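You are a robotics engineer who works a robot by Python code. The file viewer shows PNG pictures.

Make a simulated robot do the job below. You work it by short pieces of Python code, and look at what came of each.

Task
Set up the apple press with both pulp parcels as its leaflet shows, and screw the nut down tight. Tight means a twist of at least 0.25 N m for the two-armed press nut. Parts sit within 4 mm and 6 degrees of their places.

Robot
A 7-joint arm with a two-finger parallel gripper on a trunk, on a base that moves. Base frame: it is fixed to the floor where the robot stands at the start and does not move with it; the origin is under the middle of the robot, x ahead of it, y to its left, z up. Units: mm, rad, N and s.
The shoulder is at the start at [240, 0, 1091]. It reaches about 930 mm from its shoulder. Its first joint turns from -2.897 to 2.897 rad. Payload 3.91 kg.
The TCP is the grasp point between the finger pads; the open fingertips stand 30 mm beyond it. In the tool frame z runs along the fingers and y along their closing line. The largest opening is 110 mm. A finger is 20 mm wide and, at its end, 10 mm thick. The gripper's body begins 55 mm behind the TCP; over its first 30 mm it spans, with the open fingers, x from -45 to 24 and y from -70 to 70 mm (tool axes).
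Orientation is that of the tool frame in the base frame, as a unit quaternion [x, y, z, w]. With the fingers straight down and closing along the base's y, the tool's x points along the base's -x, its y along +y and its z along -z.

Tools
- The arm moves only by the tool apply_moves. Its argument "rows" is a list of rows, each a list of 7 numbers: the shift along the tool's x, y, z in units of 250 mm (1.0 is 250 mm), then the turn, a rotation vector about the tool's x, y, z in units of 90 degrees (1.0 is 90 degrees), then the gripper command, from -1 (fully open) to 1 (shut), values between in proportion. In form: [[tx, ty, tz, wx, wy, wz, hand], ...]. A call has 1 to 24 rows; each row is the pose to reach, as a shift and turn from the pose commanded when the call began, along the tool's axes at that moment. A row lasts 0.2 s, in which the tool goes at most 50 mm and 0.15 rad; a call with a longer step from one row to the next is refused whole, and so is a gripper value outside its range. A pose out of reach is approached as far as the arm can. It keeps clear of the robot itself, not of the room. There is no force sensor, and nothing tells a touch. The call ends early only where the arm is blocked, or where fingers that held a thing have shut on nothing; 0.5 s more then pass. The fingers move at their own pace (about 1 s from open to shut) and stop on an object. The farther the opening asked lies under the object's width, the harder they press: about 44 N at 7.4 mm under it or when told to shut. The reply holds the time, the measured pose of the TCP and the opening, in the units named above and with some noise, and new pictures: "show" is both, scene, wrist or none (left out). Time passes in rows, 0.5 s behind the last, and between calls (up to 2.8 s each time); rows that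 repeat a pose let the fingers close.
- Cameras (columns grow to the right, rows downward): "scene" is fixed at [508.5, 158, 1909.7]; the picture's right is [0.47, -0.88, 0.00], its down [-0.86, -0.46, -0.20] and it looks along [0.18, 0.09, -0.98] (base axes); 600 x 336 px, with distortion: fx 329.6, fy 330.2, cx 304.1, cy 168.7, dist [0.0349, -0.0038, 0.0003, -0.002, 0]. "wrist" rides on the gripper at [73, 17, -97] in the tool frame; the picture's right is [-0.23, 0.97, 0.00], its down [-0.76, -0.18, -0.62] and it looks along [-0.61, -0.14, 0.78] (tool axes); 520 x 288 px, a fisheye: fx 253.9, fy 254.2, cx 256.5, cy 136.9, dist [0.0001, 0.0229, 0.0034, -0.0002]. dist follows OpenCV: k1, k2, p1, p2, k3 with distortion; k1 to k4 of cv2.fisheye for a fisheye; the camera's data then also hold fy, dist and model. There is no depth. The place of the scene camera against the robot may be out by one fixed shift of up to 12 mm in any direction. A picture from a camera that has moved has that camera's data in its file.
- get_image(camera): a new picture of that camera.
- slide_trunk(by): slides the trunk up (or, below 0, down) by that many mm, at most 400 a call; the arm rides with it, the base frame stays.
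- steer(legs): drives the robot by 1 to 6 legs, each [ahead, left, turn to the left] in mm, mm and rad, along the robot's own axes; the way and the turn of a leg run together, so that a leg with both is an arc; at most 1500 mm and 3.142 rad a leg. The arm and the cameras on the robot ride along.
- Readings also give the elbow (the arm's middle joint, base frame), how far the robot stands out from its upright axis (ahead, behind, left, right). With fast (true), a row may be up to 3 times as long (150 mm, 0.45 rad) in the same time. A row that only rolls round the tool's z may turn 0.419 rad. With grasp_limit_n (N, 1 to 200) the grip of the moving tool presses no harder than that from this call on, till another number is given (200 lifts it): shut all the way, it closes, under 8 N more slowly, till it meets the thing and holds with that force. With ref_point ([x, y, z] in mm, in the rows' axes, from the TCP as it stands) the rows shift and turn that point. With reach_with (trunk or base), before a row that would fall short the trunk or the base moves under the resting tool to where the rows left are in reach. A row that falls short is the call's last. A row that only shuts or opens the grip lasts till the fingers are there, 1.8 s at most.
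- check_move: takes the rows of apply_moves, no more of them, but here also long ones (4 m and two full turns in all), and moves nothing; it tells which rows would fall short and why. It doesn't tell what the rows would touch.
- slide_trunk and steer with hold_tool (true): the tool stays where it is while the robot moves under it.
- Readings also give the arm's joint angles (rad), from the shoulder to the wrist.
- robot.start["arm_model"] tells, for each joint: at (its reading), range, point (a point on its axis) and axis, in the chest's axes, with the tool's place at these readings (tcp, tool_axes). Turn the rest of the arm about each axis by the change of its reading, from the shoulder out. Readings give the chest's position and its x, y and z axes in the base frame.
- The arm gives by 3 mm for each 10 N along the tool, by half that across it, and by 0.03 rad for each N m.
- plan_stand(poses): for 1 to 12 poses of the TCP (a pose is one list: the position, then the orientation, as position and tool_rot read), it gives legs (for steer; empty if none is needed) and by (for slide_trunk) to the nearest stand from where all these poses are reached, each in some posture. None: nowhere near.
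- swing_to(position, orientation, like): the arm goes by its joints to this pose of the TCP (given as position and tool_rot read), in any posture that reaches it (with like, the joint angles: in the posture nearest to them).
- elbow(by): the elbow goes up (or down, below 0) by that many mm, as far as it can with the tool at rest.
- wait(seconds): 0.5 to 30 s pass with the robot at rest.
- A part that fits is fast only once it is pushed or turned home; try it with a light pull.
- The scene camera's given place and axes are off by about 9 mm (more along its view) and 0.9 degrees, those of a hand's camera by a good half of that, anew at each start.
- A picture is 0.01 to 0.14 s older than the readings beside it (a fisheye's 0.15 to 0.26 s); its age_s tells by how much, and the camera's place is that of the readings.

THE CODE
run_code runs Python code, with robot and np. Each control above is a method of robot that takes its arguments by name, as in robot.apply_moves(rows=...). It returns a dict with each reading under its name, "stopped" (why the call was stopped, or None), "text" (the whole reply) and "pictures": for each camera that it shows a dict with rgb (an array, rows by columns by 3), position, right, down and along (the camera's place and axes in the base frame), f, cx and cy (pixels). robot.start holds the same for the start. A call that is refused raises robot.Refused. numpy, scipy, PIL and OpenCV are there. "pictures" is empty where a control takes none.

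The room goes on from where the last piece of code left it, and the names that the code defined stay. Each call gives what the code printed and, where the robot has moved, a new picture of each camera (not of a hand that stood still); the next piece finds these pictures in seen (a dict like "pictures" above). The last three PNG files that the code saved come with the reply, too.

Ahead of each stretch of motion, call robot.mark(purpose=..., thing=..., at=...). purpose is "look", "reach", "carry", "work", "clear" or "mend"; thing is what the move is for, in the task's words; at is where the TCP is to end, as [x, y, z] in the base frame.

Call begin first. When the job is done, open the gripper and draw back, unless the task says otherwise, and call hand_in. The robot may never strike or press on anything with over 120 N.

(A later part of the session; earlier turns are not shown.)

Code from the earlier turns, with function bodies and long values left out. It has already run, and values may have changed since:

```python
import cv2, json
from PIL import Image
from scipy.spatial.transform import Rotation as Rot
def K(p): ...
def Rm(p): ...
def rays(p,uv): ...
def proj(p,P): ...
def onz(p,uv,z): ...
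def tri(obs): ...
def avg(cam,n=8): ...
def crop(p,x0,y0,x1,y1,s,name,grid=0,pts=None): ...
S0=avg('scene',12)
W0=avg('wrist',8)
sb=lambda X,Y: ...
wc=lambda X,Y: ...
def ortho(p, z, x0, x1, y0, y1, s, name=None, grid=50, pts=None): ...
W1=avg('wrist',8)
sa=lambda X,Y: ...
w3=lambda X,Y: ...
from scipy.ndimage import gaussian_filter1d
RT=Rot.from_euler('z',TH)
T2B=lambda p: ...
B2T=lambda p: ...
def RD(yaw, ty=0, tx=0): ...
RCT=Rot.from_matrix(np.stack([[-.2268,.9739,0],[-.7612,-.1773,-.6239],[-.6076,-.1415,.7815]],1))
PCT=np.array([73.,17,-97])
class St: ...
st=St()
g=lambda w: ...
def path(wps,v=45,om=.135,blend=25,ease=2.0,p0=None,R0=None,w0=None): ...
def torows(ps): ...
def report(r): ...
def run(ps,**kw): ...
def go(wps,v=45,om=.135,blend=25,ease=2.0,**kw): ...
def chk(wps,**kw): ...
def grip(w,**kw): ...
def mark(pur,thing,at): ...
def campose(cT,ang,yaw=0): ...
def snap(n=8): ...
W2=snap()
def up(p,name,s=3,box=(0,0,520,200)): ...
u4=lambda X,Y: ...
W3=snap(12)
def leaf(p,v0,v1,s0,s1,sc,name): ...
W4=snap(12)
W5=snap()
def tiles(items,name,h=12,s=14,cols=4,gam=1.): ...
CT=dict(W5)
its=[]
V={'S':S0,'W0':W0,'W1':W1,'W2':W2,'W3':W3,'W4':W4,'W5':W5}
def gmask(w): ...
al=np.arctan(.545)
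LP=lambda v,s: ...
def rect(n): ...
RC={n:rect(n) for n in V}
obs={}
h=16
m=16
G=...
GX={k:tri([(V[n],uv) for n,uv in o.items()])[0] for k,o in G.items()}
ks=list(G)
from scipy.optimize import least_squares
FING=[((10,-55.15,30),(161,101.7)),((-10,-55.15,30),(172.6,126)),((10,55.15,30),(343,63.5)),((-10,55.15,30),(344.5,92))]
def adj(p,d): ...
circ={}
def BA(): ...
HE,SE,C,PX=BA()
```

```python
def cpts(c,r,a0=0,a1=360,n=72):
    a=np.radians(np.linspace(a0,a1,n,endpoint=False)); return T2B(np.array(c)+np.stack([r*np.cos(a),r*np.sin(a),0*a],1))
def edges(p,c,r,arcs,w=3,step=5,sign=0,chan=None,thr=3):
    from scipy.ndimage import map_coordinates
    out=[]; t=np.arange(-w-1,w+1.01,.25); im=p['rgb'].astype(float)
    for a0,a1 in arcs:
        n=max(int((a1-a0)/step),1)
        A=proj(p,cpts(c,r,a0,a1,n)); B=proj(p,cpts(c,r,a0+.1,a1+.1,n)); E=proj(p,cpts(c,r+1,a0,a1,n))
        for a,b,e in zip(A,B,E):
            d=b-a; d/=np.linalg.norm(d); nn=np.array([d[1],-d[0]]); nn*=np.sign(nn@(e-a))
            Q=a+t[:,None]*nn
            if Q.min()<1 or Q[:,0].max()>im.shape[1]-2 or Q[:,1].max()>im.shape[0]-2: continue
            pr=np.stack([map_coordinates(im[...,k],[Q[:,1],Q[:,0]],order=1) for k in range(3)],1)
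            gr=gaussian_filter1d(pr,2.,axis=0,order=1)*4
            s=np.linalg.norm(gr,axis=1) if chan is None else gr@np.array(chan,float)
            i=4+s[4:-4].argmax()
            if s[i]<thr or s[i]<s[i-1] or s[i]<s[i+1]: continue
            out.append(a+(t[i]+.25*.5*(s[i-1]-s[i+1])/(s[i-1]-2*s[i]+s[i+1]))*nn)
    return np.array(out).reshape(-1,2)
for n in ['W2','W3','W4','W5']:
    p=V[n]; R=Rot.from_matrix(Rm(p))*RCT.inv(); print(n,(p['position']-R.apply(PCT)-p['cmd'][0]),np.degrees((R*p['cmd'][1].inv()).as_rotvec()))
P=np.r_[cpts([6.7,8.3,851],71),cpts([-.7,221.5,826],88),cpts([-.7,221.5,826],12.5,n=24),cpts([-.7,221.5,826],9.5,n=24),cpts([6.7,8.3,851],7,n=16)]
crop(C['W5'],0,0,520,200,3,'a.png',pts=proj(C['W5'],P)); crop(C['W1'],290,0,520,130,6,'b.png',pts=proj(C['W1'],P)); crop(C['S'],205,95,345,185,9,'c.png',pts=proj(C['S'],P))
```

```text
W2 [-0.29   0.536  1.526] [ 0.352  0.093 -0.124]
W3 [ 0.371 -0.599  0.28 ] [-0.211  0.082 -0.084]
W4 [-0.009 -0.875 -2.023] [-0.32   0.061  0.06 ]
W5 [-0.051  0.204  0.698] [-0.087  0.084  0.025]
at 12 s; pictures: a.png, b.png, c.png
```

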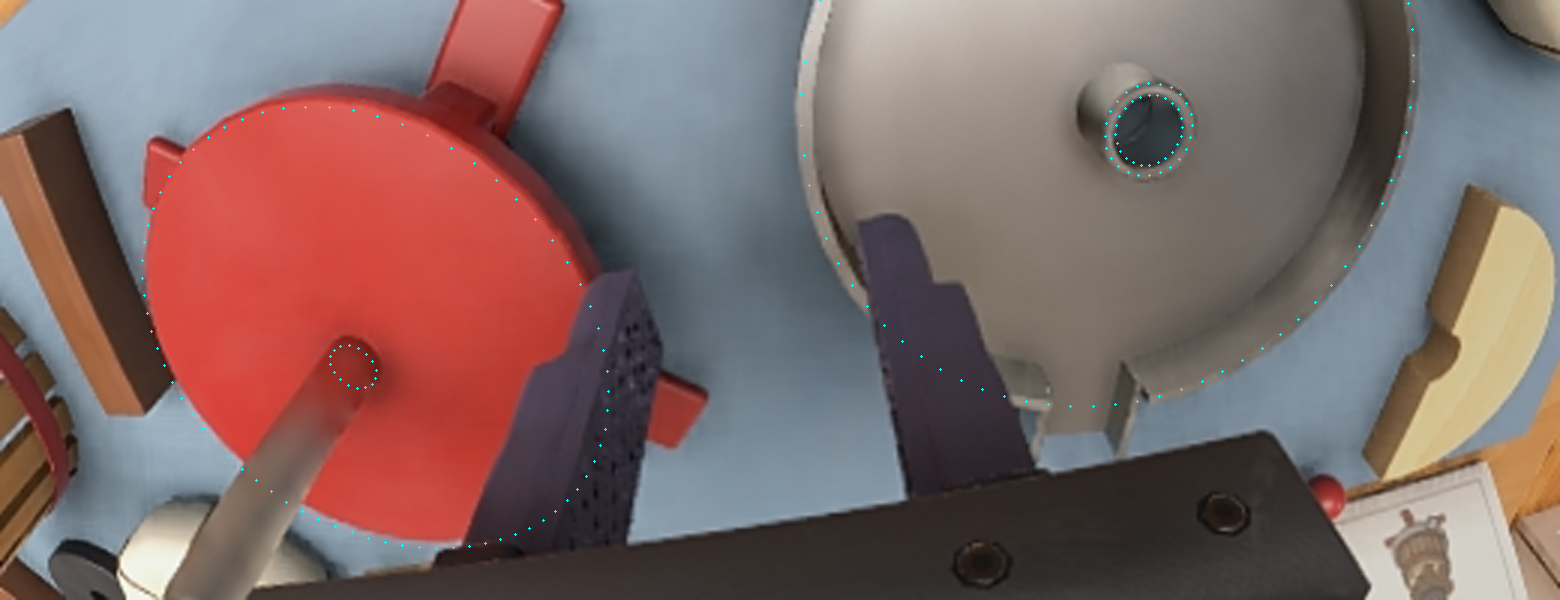

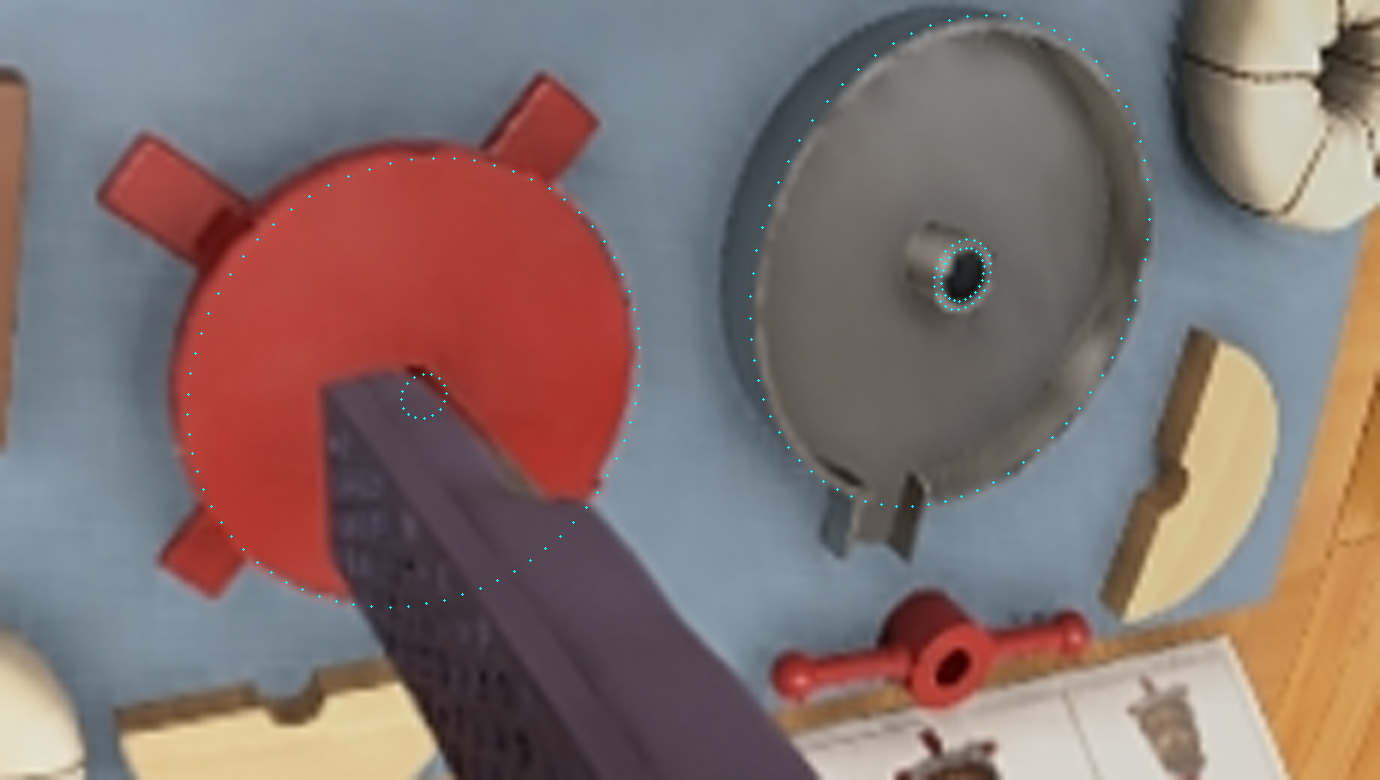

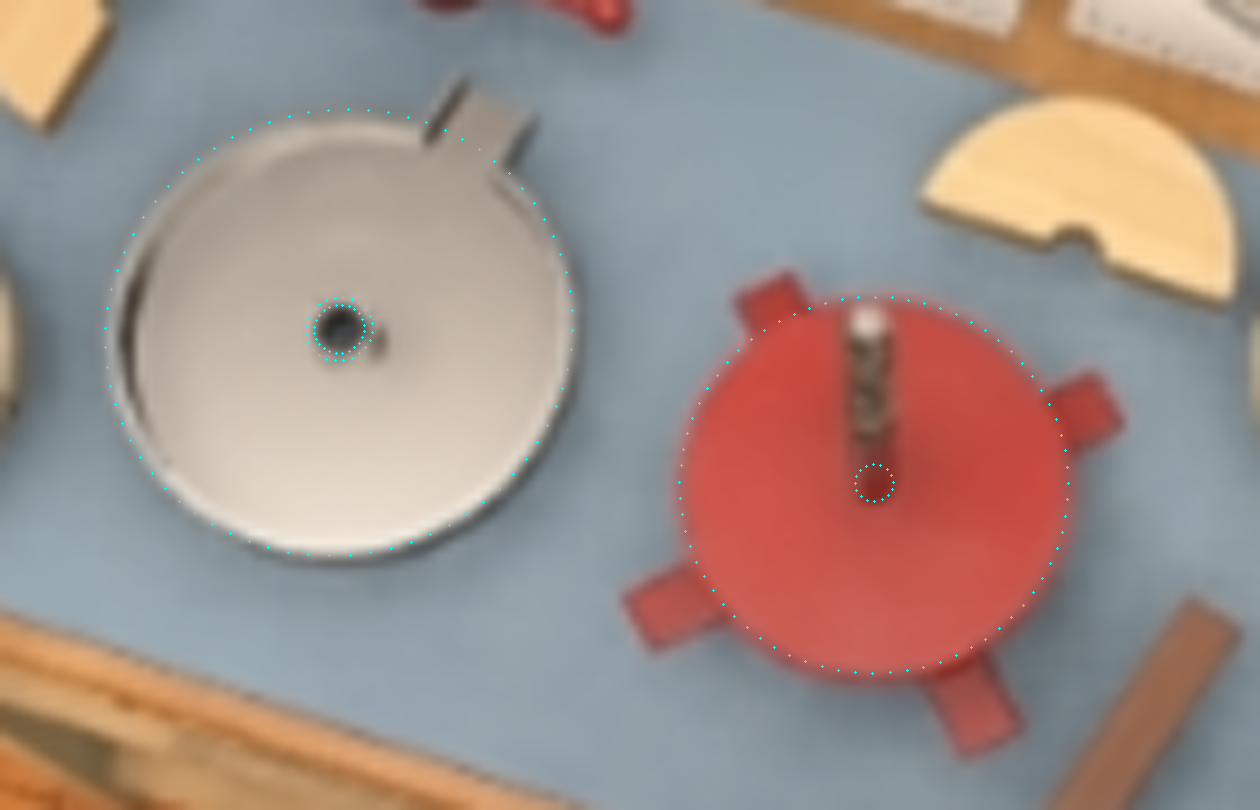

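```python
red=(-1,.5,.5)
bc=[5,7,851]
circ['plate']={'x':np.r_[T2B(bc),71],'e':{'W5':edges(C['W5'],bc,71,[(-122,-75),(-25,8)],w=4,chan=red),'W1':edges(C['W1'],bc,71,[(-30,0),(70,120)],chan=red),'W0':edges(C['W0'],bc,71,[(-30,35),(65,120)],chan=red),'S':edges(C['S'],bc,71,[(-30,10),(60,115),(-90,-60)],w=2,chan=red)}}
tc=[-.7,220,828]
circ['tray']={'x':np.r_[T2B(tc),88],'e':{'W5':edges(C['W5'],tc,88,[(-115,-58),(0,125)],w=3,chan=(-1,0,1)),'W1':edges(C['W1'],tc,88,[(0,150)],w=2,chan=(-1,0,1)),'S':edges(C['S'],tc,88,[(5,140),(-70,-30)],w=2,chan=(-1,0,1))}}
del obs['spb']['W0']
c9=lambda X,Y:np.array([X/9-.5+205,Y/9-.5+95]); b6=lambda X,Y:np.array([X/6-.5+290,Y/6-.5])
obs['ballR']={'S':sa(697,864),'W1':b6(795,675)}
obs['ballL']={'S':sa(366,737),'W1':b6(1072,634)}
obs['nut']={'S':sa(526,787),'W1':b6(954,666)}
obs['brd2A']={'S':c9(919,197),'W1':b6(2000,2000)}; obs['brd2A']={'S':c9(919,197),'W0':wc(1067,607)}
obs['brd2B']={'S':c9(1234,299),'W1':b6(121,735),'W0':wc(876,684)}
obs['brdA0']={'W1':(487.7,53.7),'W5':w3(1468,184)}
obs['blkA0']={'W0':wc(877,254),'W1':(291.9,10.7),'W5':w3(70,108)}
HE,SE,C,PX=BA()
P=np.r_[cpts(B2T(circ['plate']['x'][:3]),circ['plate']['x'][3]),cpts(B2T(circ['tray']['x'][:3]),circ['tray']['x'][3])]
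crop(C['W5'],0,0,520,200,3,'a.png',pts=proj(C['W5'],P)); crop(C['W5'],320,105,400,165,12,'b.png',10); crop(W3,390,0,520,60,10,'c.png',10)
```

```text
S 19 rms 0.18 [-0.28  4.64 11.51  0.33 -0.67 -1.15]
W0 31 rms 0.16 [-0.37 -0.45 -0.12  0.07 -0.01 -0.02]
W1 21 rms 0.21 [ 1.39  0.34 -0.03  0.02  0.08 -0.04]
W2 25 rms 0.1 [ 0.2  -0.17  0.32 -0.   -0.05 -0.01]
W3 18 rms 0.09 [-0.36  0.44 -1.03 -0.01  0.03  0.04]
W4 26 rms 0.06 [ 0.29 -0.24  0.05  0.    0.03  0.47]
W5 11 rms 0.07 [-0.53  0.25  0.37 -0.09 -0.09 -0.09]
plate W5 15 0.84
plate W1 14 0.68
plate W0 24 0.11
plate S 25 0.11
tray W5 33 0.24
tray W1 30 0.17
tray S 35 0.13
fing [-0.2 -0.6  0.7  0.5 -0.2 -0.9  0.   1. ]
HE [ 2.778  3.562 -0.59   0.003  0.116  0.008] +- [0.394 0.556 0.723 0.158 0.094 0.109]
f2a [-73.8  67.  815.6]
f2b [-58.1  84.2 814.7]
f1a [-70.5 -56.1 814.3]
f1b [-54.9 -73.  816.1]
blkA [-95.3 -88.9 831. ]
blkB [  11.4 -114.3  832.1]
brdA [ 34.  357.4 827.6]
brdB [157.6 344.1 825.3]
tube [ -1.4 220.  827.9]
spb [  6.8   8.2 851.3]
ballR [156.  174.4 823. ]
ballL [157.8 312.9 828.2]
nut [158.  245.3 833.5]
brd2A [126.1  33.3 824.9]
brd2B [128.5 -91.6 823.6]
brdA0 [ 40.3 370.7 799.7]
blkA0 [-95.  -89.8 808. ]
plate [  6.4   7.4 848. ] 71.7
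tray [ -1.6 218.7 831.2] 86.9
at 12 s; pictures: a.png, b.png, c.png
```

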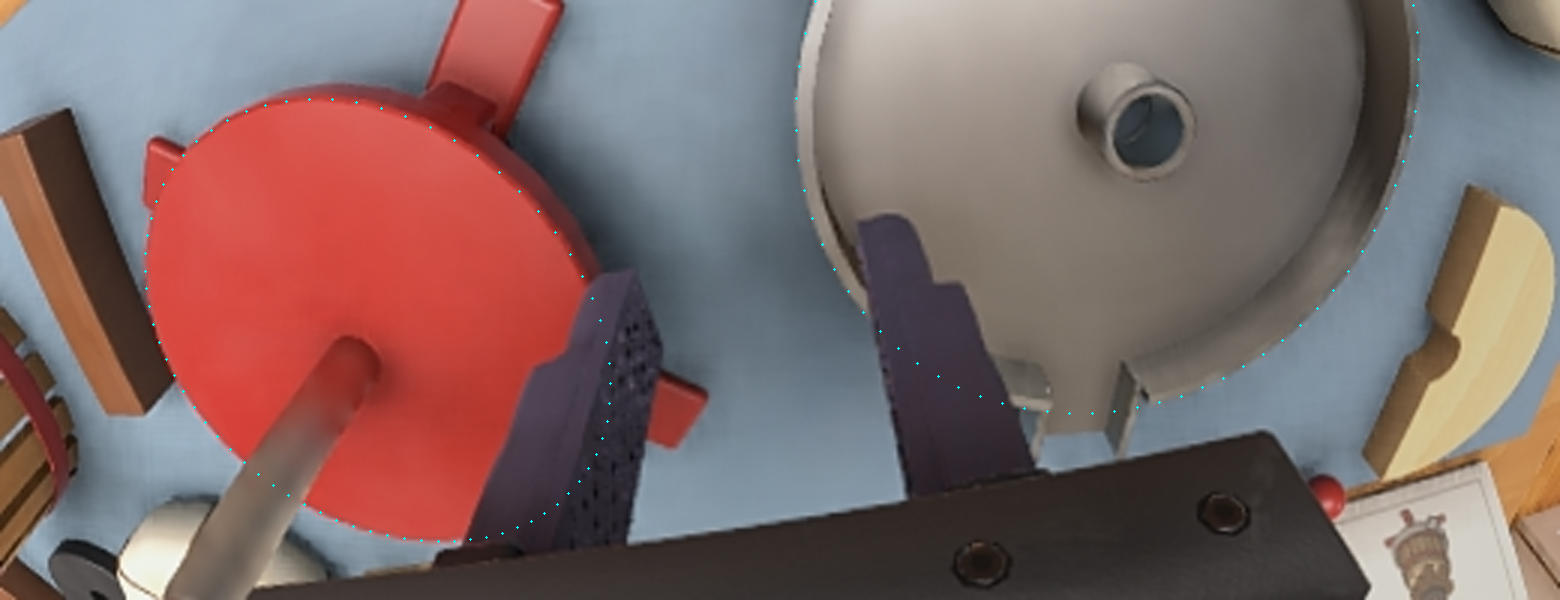

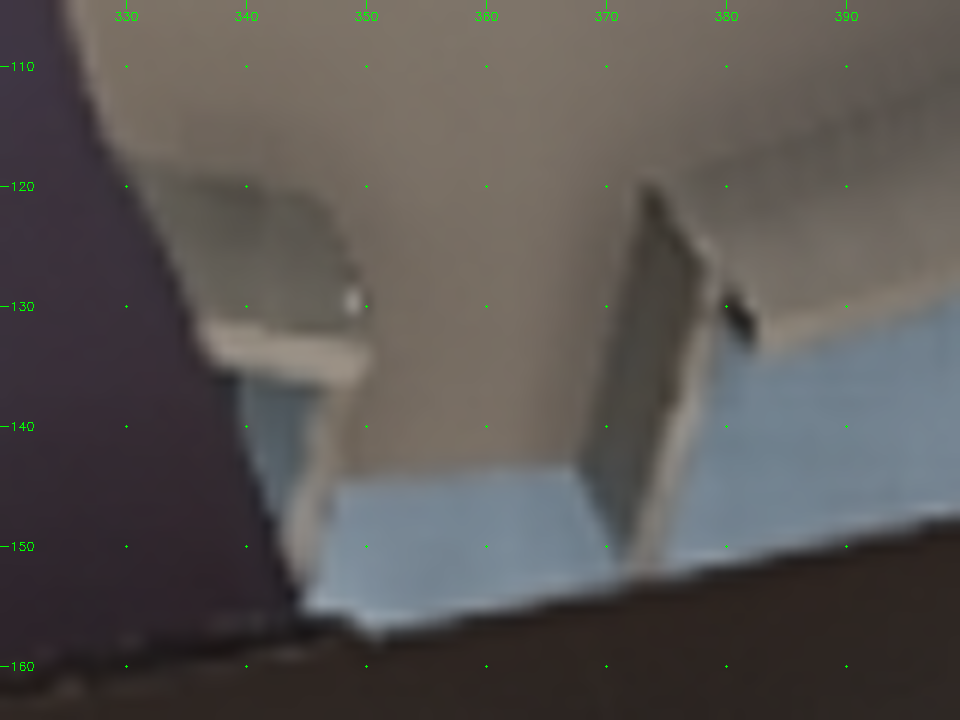

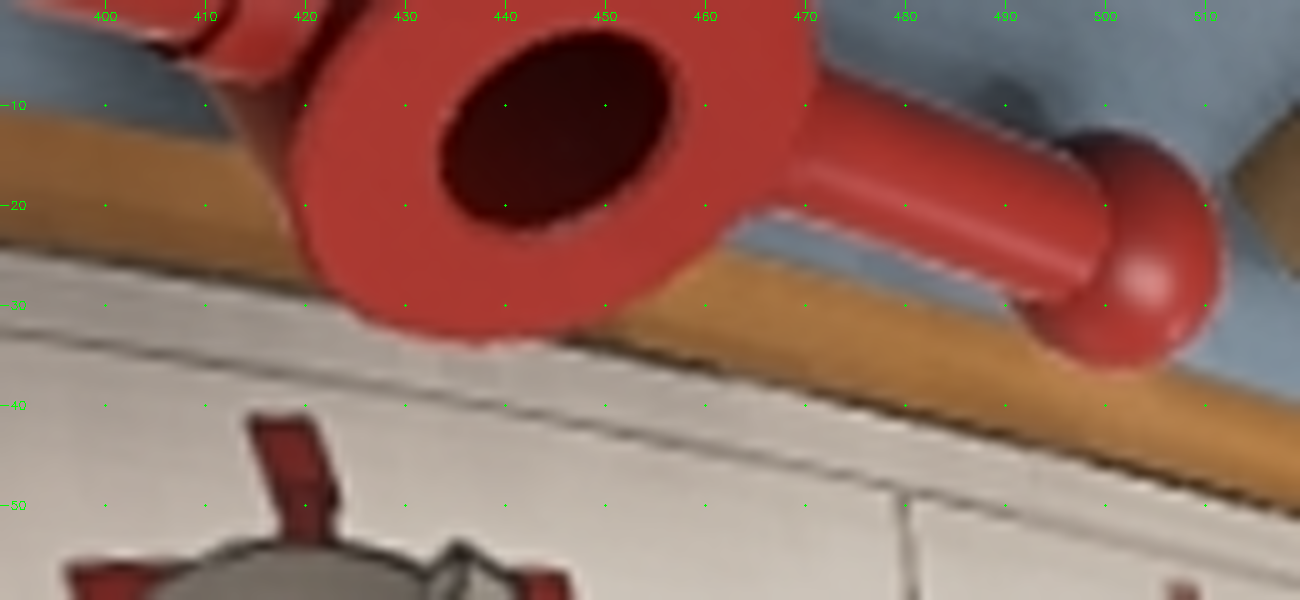

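```python
sp=B2T(onz(C['W5'],[[347.5,144.7],[367.7,143.3]],812)); d=sp.mean(0)-[-1.6,218.7,0]; print(sp,np.degrees(np.arctan2(d[1],d[0])))
sp=B2T(onz(C['S'],[c9(500,101)],820)); d=sp.mean(0)-[-1.6,218.7,0]; print(sp,np.degrees(np.arctan2(d[1],d[0])))
for z in (1030,1040,1050): print(z,B2T(onz(C['S'],[c9(868,322)],z)))
p=T2B([-1.6,133.5,845.5])
mark("reach","juice tray",p)
go([(T2B([-1.6,133.5,872]),RD(0),26),(p,RD(0),26)],v=30)
W6=snap(4)
crop(W6,0,0,520,220,3,'a.png',pts=proj(adj(W6,HE),cpts([-1.6,218.7,831.2],86.9)))
```

```text
[[107.436 193.544 812.   ]
 [110.846 215.91  812.   ]] -7.191496592225561
[[107.424 200.114 820.   ]] -9.674683327931547
1030 [[   8.72     7.996 1030.   ]]
1040 [[   5.651    6.672 1040.   ]]
1050 [[   2.582    5.348 1050.   ]]
t 13.0 T [ -0.2 130.7 845.8] err [ 1.9 -2.5  0.3] rerr [-0.11 -0.01  0.06] w 26.6 q [-1.349, 1.508, 1.653, 2.051, 1.663, 1.527, 2.435] elbowT [-296.  339. 1068.] trunk [-610.0, 72.0]
at 13 s; pictures: scene, wrist, a.png
```

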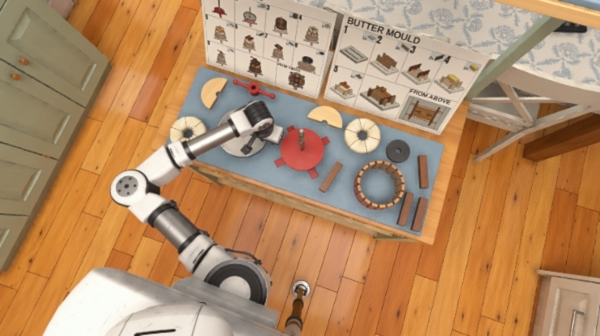

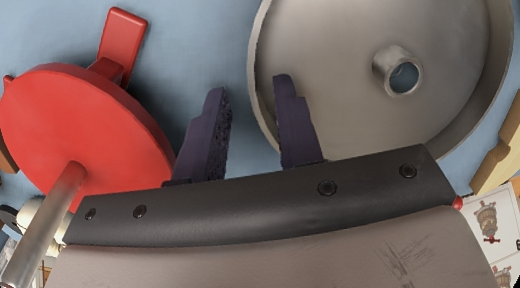

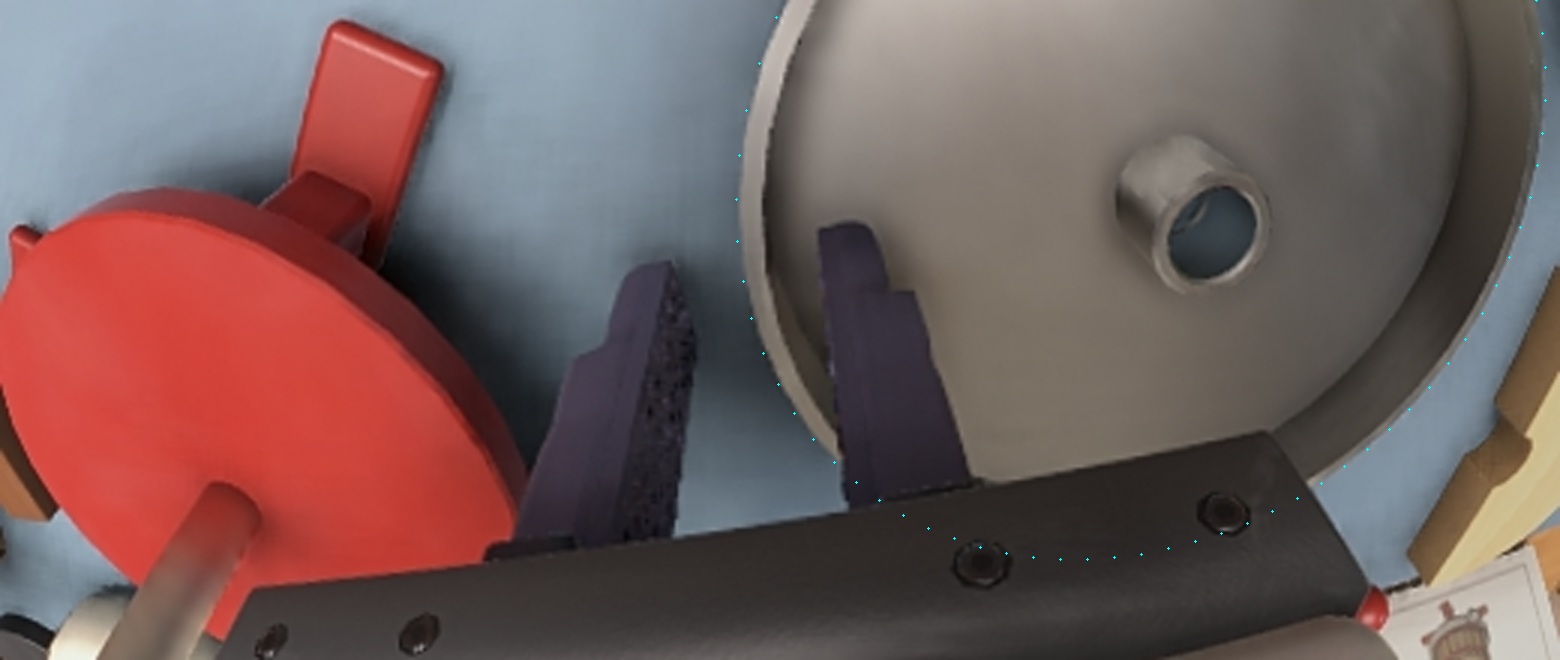

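```python
def toolpose(p):
    R=Rot.from_matrix(Rm(p))*RCT.inv(); return p['position']-R.apply(PCT),R
def snap(n=6):
    p=avg('wrist',n); p['cmd']=(st.p.copy(),st.R); p['r']=st.r; t,R=toolpose(p)
    print('pic tool T',B2T(t).round(1),'errT',RT.inv().apply(t-st.p).round(1),RT.inv().apply(np.degrees((R*st.R.inv()).as_rotvec())).round(2)); return p
print(B2T(toolpose(W6)[0]))
grip(0)
W7=snap()
crop(W7,0,0,520,220,3,'a.png',pts=proj(adj(W7,HE),cpts([-1.6,218.7,831.2],86.9)))
```

```text
[  0.809 131.581 845.69 ]
t 13.8 T [ -0.4 131.  845.9] err [ 1.6 -2.3  0.4] rerr [ 0.11  0.01 -0.05] w 1.9 q [-1.349, 1.51, 1.653, 2.051, 1.663, 1.529, 2.435] elbowT [-296.  339. 1068.] trunk [-610.0, 72.0]  
pic tool T [  0.6 131.8 845.8] errT [ 2.2 -1.7  0.3] [0.02 0.13 0.04]
at 14 s; pictures: scene, wrist, a.png
```

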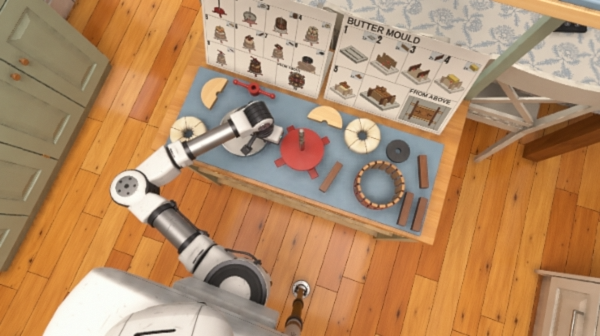

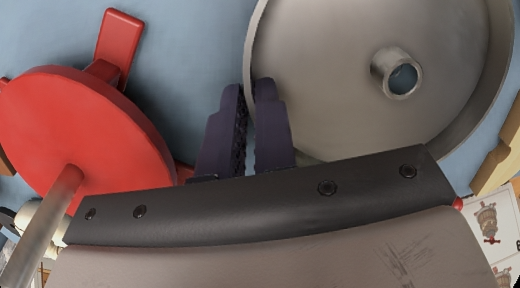

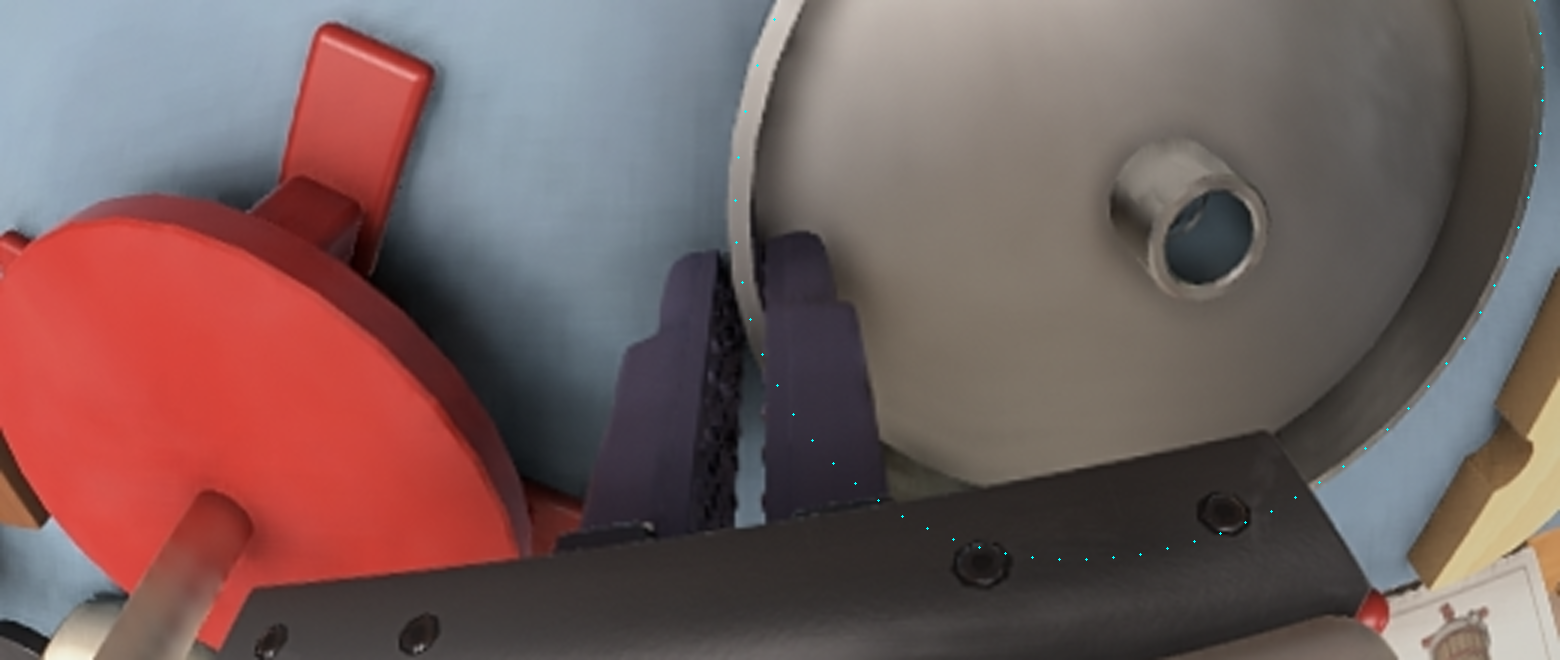

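```python
SP=np.array([6.5,7.5]); RY=RD(190)
pH=T2B([*SP,1088])-RY.apply([1,85.7,0])
mark("carry","juice tray",pH)
go([(T2B([-1.6,134,885]),RD(0)),(T2B([-2,130,1080]),RD(75))],om=.14,blend=40)
W8=snap(3)
go([(pH,RY)],om=.14)
W9=snap(); S3=avg('scene',6)
crop(W9,0,0,520,220,3,'a.png',40); crop(W8,0,0,520,220,3,'b.png',40)
```

```text
t 16.8 T [  -2.6  130.7 1078.3] err [-0.7  0.6 -1.7] rerr [ 0.15 -0.17 -0.  ] w 1.7 q [-1.347, 1.864, 1.267, 1.93, 1.187, 1.737, 1.173] elbowT [-300.  322. 1214.] trunk [-610.0, 72.0]  
pic tool T [  -1.4  130.6 1078.5] errT [ 0.6  0.6 -1.5] [ 0.05 -0.13 -0.18]
t 20.5 T [  -9.6   92.2 1086.6] err [-0.3  0.5 -1.4] rerr [-0.02  0.11  0.  ] w 1.7 q [-1.328, 1.976, 1.285, 1.97, 1.086, 1.656, -0.897] elbowT [-298.  304. 1247.] trunk [-610.0, 72.0]  
pic tool T [  -9.1   91.9 1087.6] errT [ 0.3  0.1 -0.4] [-0.13 -0.03 -0.01]
at 21 s; pictures: scene, wrist, a.png, b.png
```

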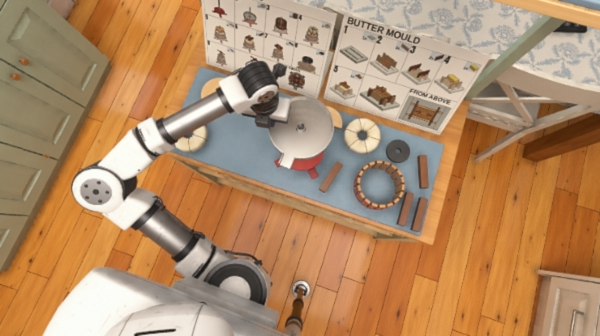

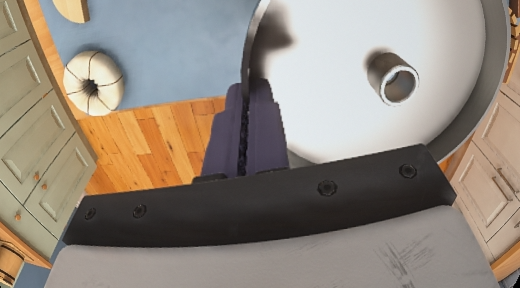

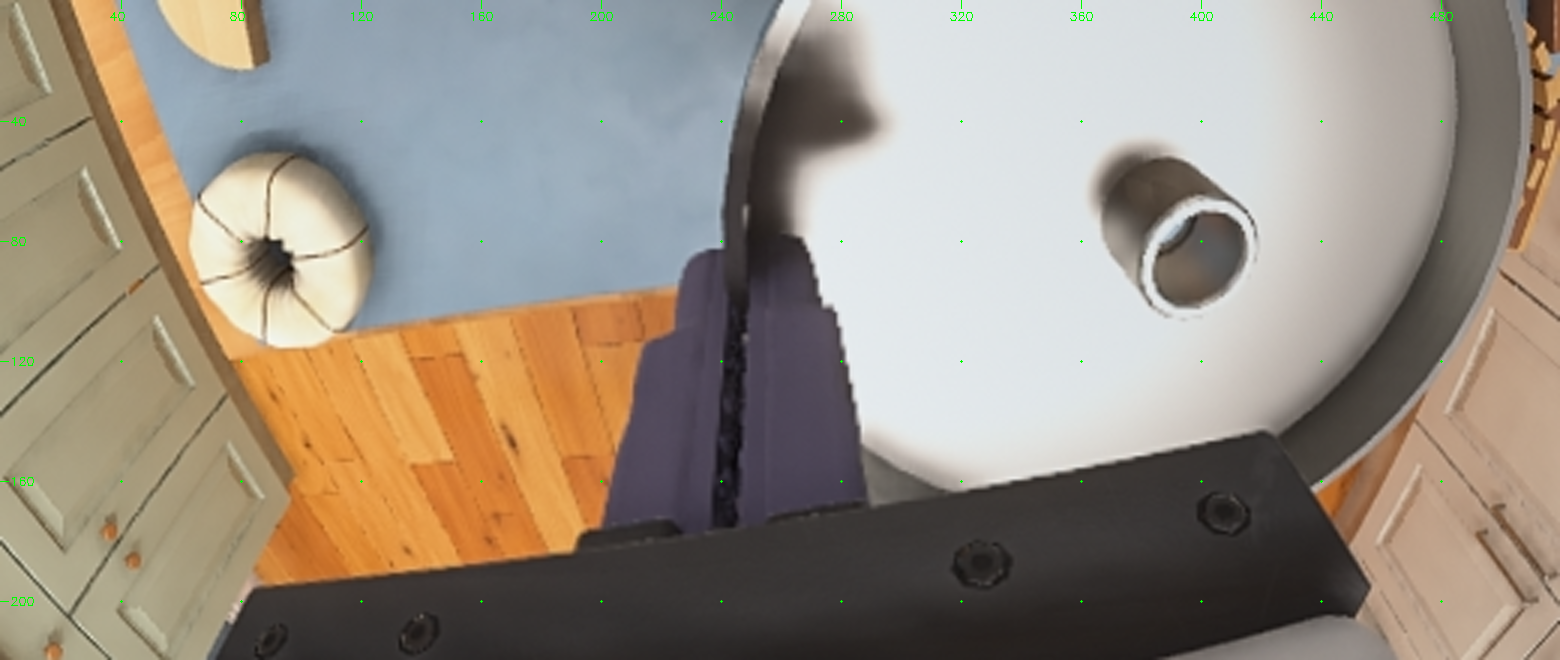

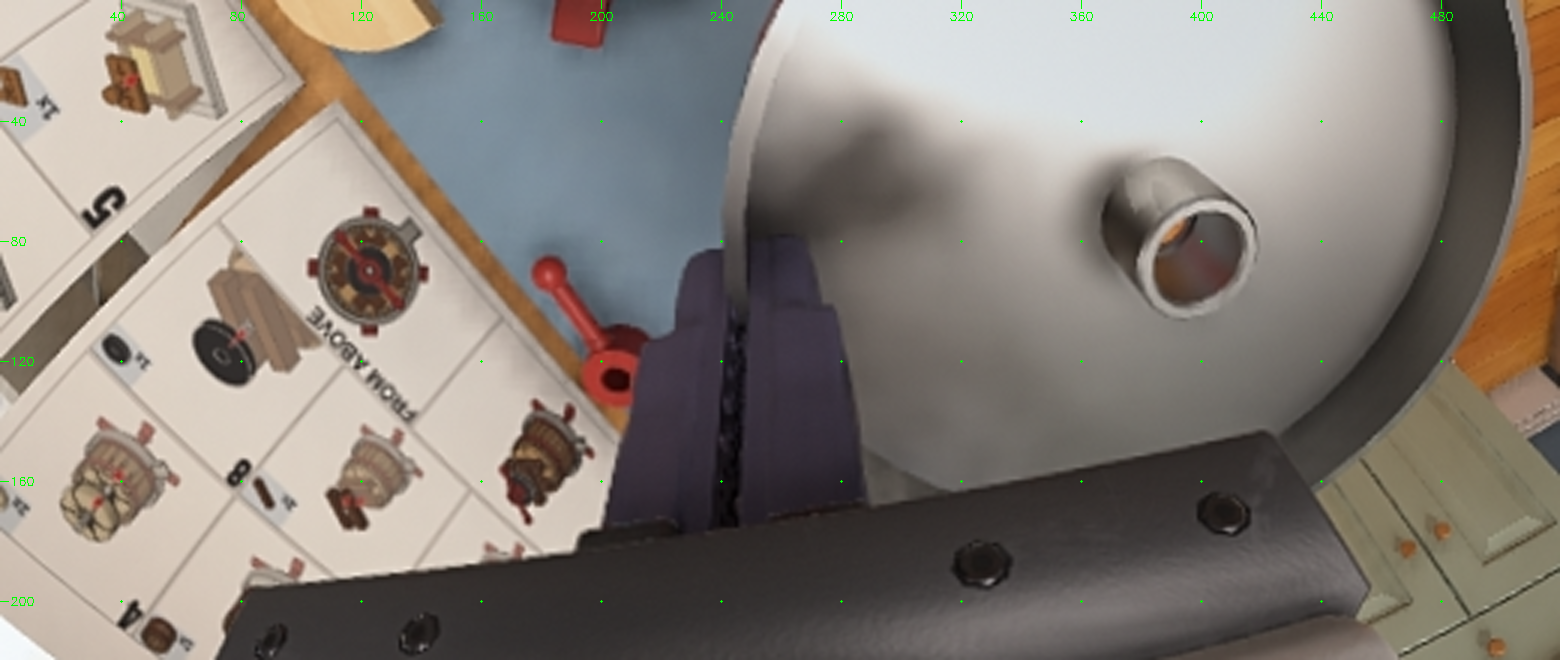

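```python
def snap(n=6,wait=True):
    if wait: st.r=robot.wait(seconds=.5)
    p=avg('wrist',n); p['cmd']=(st.p.copy(),st.R); p['r']=st.r; t,R=toolpose(p)
    print('pic tool T',B2T(t).round(1),'read',B2T(st.r['position']).round(1),'errT',RT.inv().apply(t-st.p).round(1),RT.inv().apply(np.degrees((R*st.R.inv()).as_rotvec())).round(2),'w',st.r['gripper_width']); return p
W9b=snap(); S3=avg('scene',16)
print(np.abs(W9b['rgb'].astype(float)-W9['rgb']).mean())
CTa=adj(CT,HE)
def inhand(p): q=dict(CTa); q['rgb']=p['rgb']; return q
crop(W8,355,45,430,115,12,'a.png',10); crop(S3,262,88,342,175,12,'b.png',10); crop(S0,286,115,316,155,24,'c.png',5)
```

```text
pic tool T [  -9.2   91.8 1087.7] read [  -9.7   92.2 1086.8] errT [ 0.1  0.1 -0.3] [-0.17 -0.03 -0.16] w 1.7
7.126700498575499
at 21 s; pictures: scene, wrist, a.png, b.png, c.png
```

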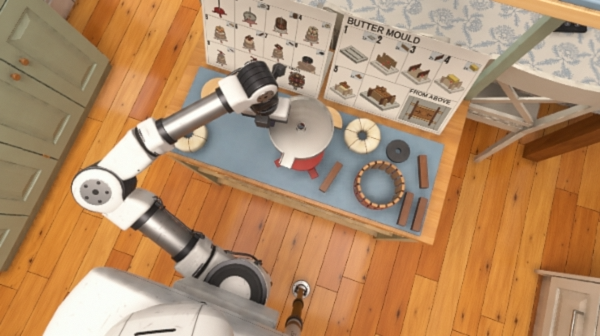

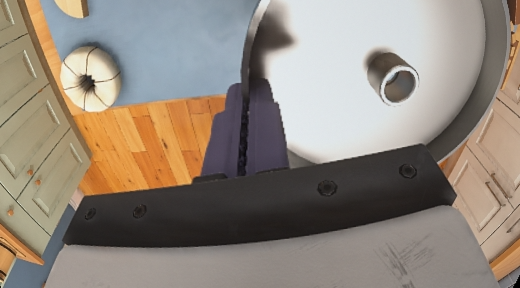

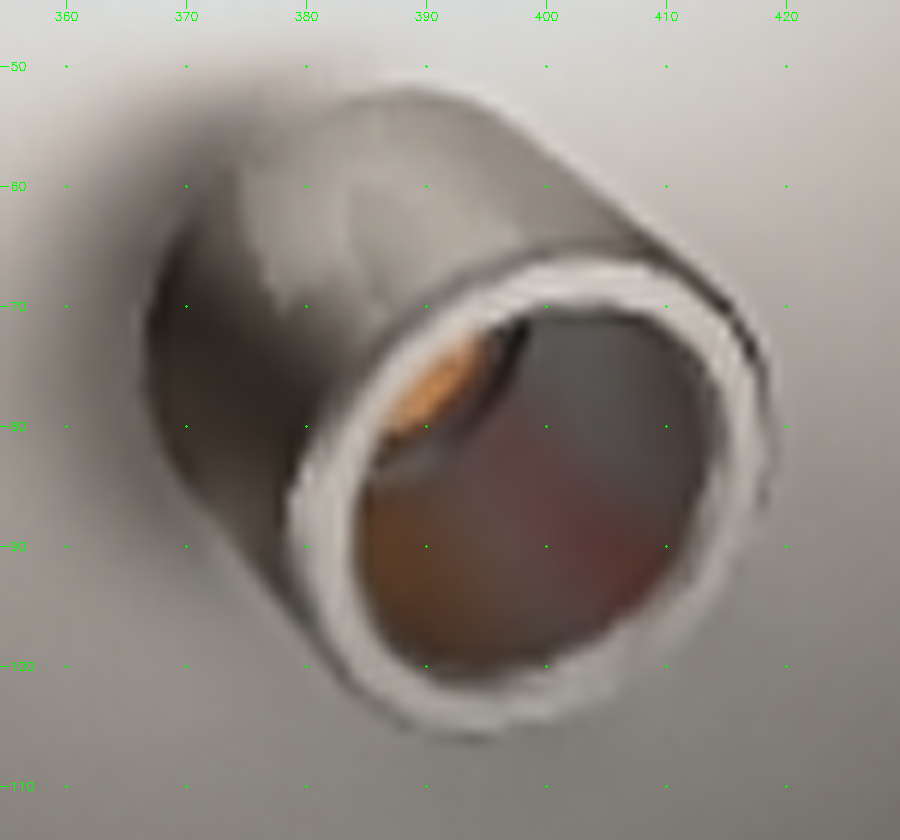

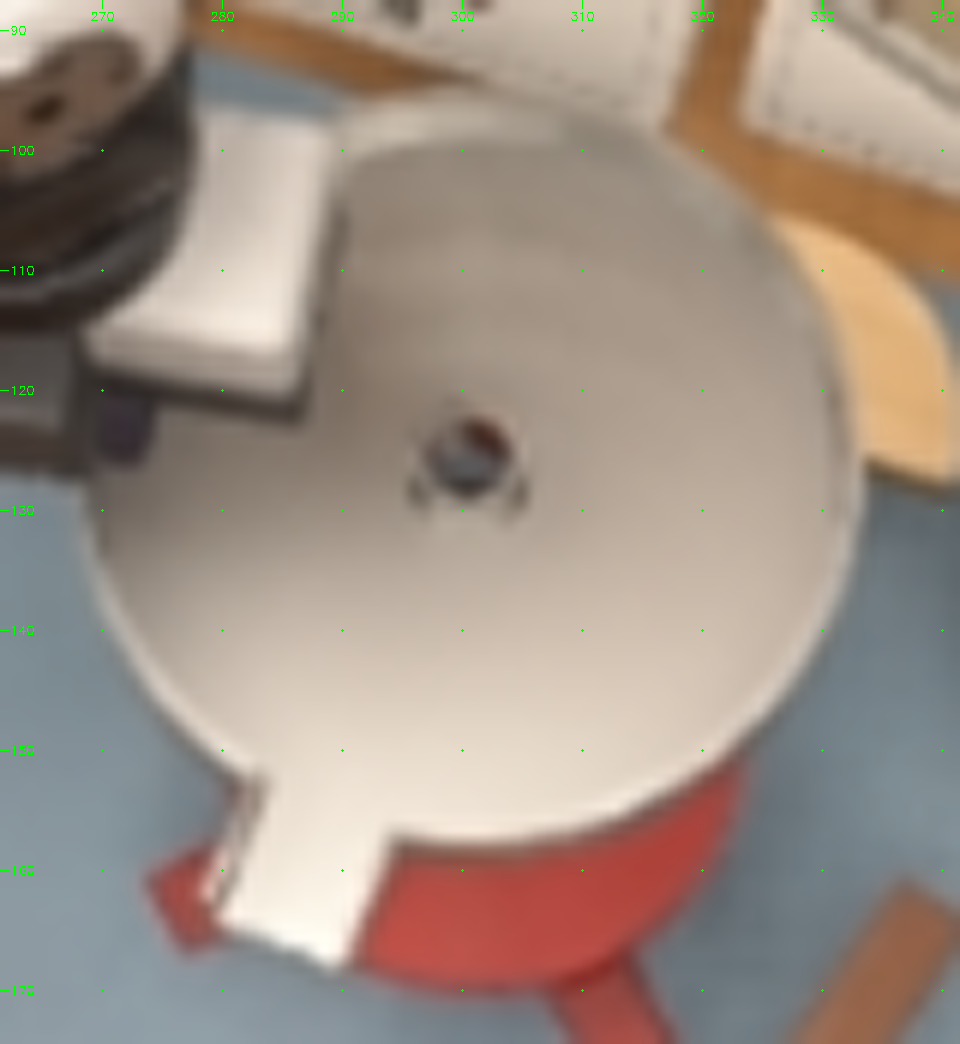

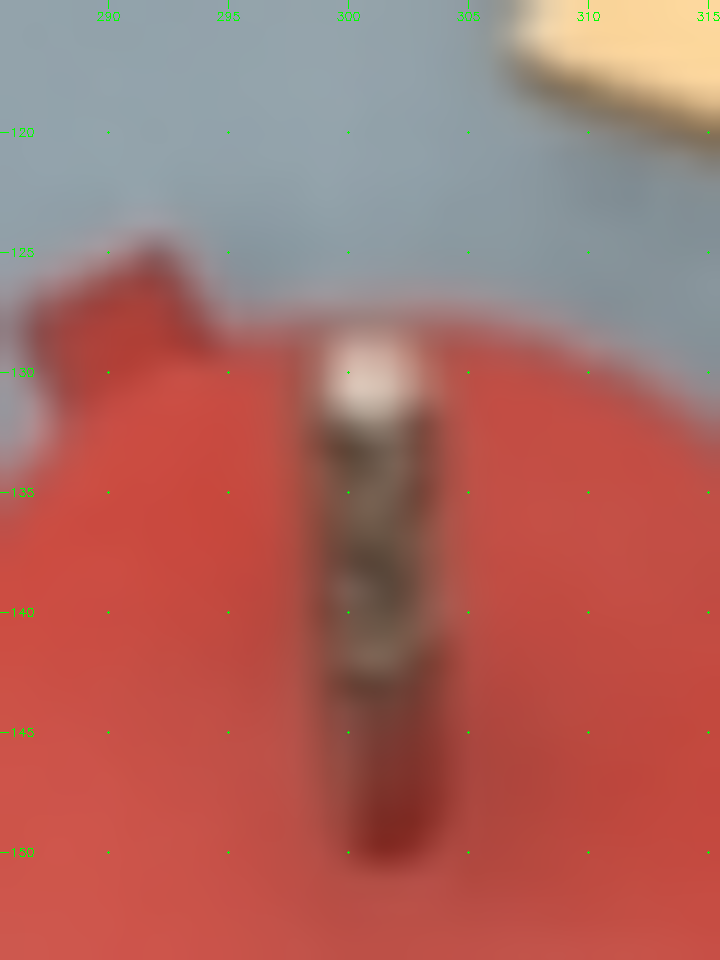

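```python
Cw=adj(W9b,HE)
tz=1088-17
print('tube wrist',B2T(onz(Cw,[[398.8,85.6]],tz)),'scene',B2T(onz(C['S'],[[300.5,125.7]],tz)), B2T(tri([(Cw,np.array([398.8,85.6])),(C['S'],np.array([300.5,125.7]))])[0]))
def sc(p): q=dict(C['S']); q['rgb']=p['rgb']; return q
def fitc(p,uv,z):
    P=B2T(onz(p,uv,z))[:,:2]; s=least_squares(lambda x:np.linalg.norm(P-x[:2],axis=1)-x[2],[*P.mean(0),np.linalg.norm(P-P.mean(0),axis=1).max()],loss='soft_l1',f_scale=.5); return s.x,np.sqrt(np.mean(s.fun**2))
c0=B2T(onz(Cw,[[398.8,85.6]],tz))[0]
q=dict(Cw); q['rgb']=W8['rgb']
e1=edges(q,c0,87,[(40,85),(-140,-25)],w=3)
e2=edges(sc(S3),c0,87,[(-110,-75),(-50,-25),(105,165),(200,250)],w=2)
e3=edges(q,c0,9.5,[(0,360)],w=2.5,step=10,chan=(1,1,1))
for z in (1066,1069,1072,1075): print(z,fitc(q,e1,z),fitc(sc(S3),e2,z),fitc(q,e3,z))
sp=B2T(onz(C['S'],[[285,166.4]],1054))[0]; print(sp,np.degrees(np.arctan2(*(sp-c0)[[1,0]])))
crop(q,200,0,520,200,4,'a.png',pts=np.r_[e1,e3])
print(B2T(onz(C['S'],[[300.9,130.1]],1036)),B2T(onz(C['S'],[[301.65,148.2]],849)))
```

```text
tube wrist [[   2.427    7.704 1071.   ]] scene [[   7.526    8.061 1071.   ]] [   5.24     8.716 1074.462]
1066 (array([-0.916,  5.529, 91.163]), np.float64(0.20244047630353967)) (array([ 9.048,  8.844, 87.238]), np.float64(1.0937045965660728)) (array([-0.458,  3.823, 10.528]), np.float64(0.628605473272504))
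1069 (array([ 0.662,  7.499, 88.91 ]), np.float64(0.19740957871546183)) (array([ 8.086,  8.426, 86.923]), np.float64(1.089695355844011)) (array([ 1.108,  5.833, 10.268]), np.float64(0.612738004804452))
1072 (array([ 2.24 ,  9.468, 86.657]), np.float64(0.192380434469172)) (array([ 7.125,  8.009, 86.608]), np.float64(1.0856862437291466)) (array([ 2.674,  7.842, 10.007]), np.float64(0.5968742481823757))
1075 (array([ 3.819, 11.437, 84.404]), np.float64(0.18735306522961995)) (array([ 6.163,  7.592, 86.294]), np.float64(1.0816771995991457)) (array([4.241, 9.852, 9.747]), np.float64(0.5810145041037728))
[-105.709    9.446 1054.   ] 179.07714744558527
[[   7.313    7.493 1036.   ]] [[  7.309   8.243 849.   ]]
at 21 s; pictures: a.png
```

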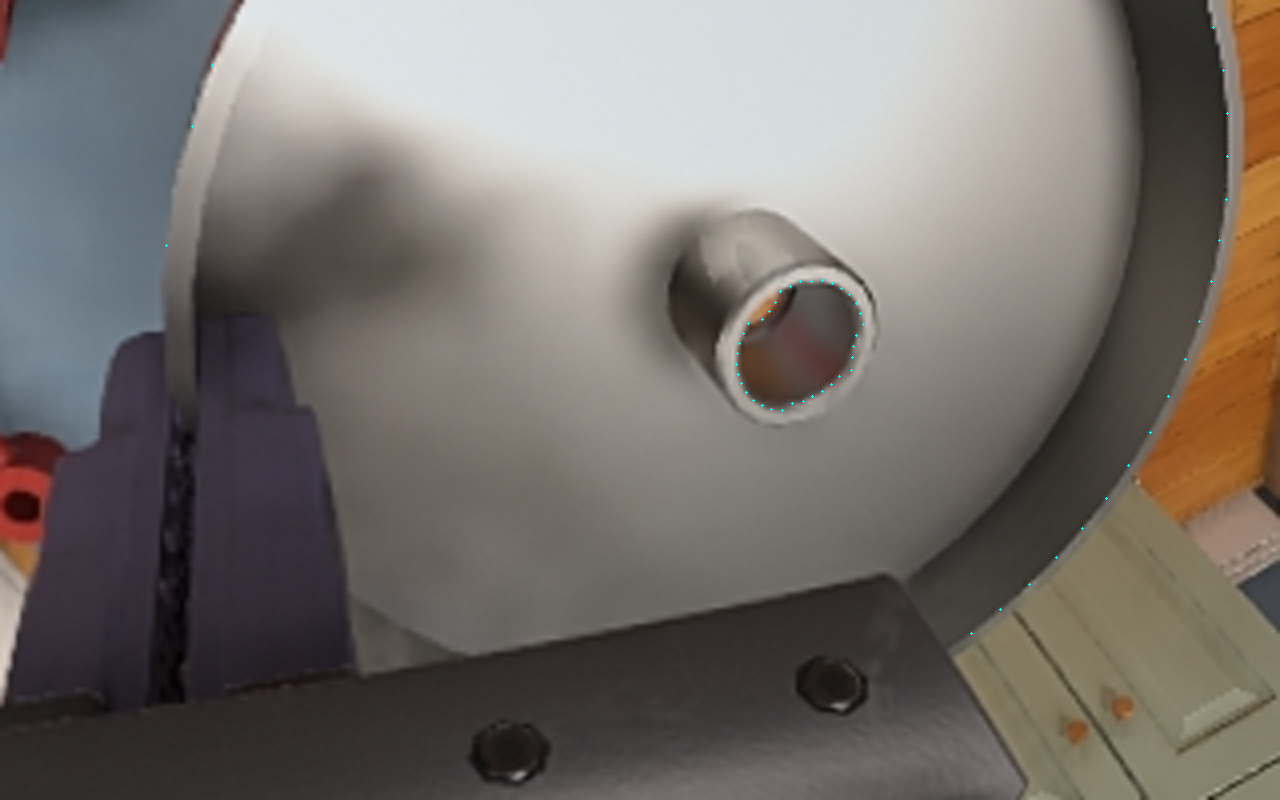

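```python
V['W7']=W7; V['W9']=W9b
C7=adj(W7,HE); C9=adj(W9b,HE)
tiles([(W7,*proj(C7,PX[k])[0]) for k in ('f2a','f2b','f1a','brdB')]+[(W9b,*proj(C9,PX['brdA'])[0]),(W7,15,174),(W5,57,127),(W5,*proj(C['W5'],PX['f2b'])[0])],'a.png',h=10,s=16,gam=.8)
crop(W7,0,130,130,288,7,'b.png',10,pts=proj(C7,np.r_[cpts([6.5,7.5,849],7,n=24),cpts([6.5,7.5,890],7,n=24),cpts([6.5,7.5,925],7,n=24)]))
crop(W7,0,0,260,220,5,'c.png',pts=proj(C7,cpts([6.4,7.4,848],71.7)))
```

```text
at 21 s; pictures: a.png, b.png, c.png
```

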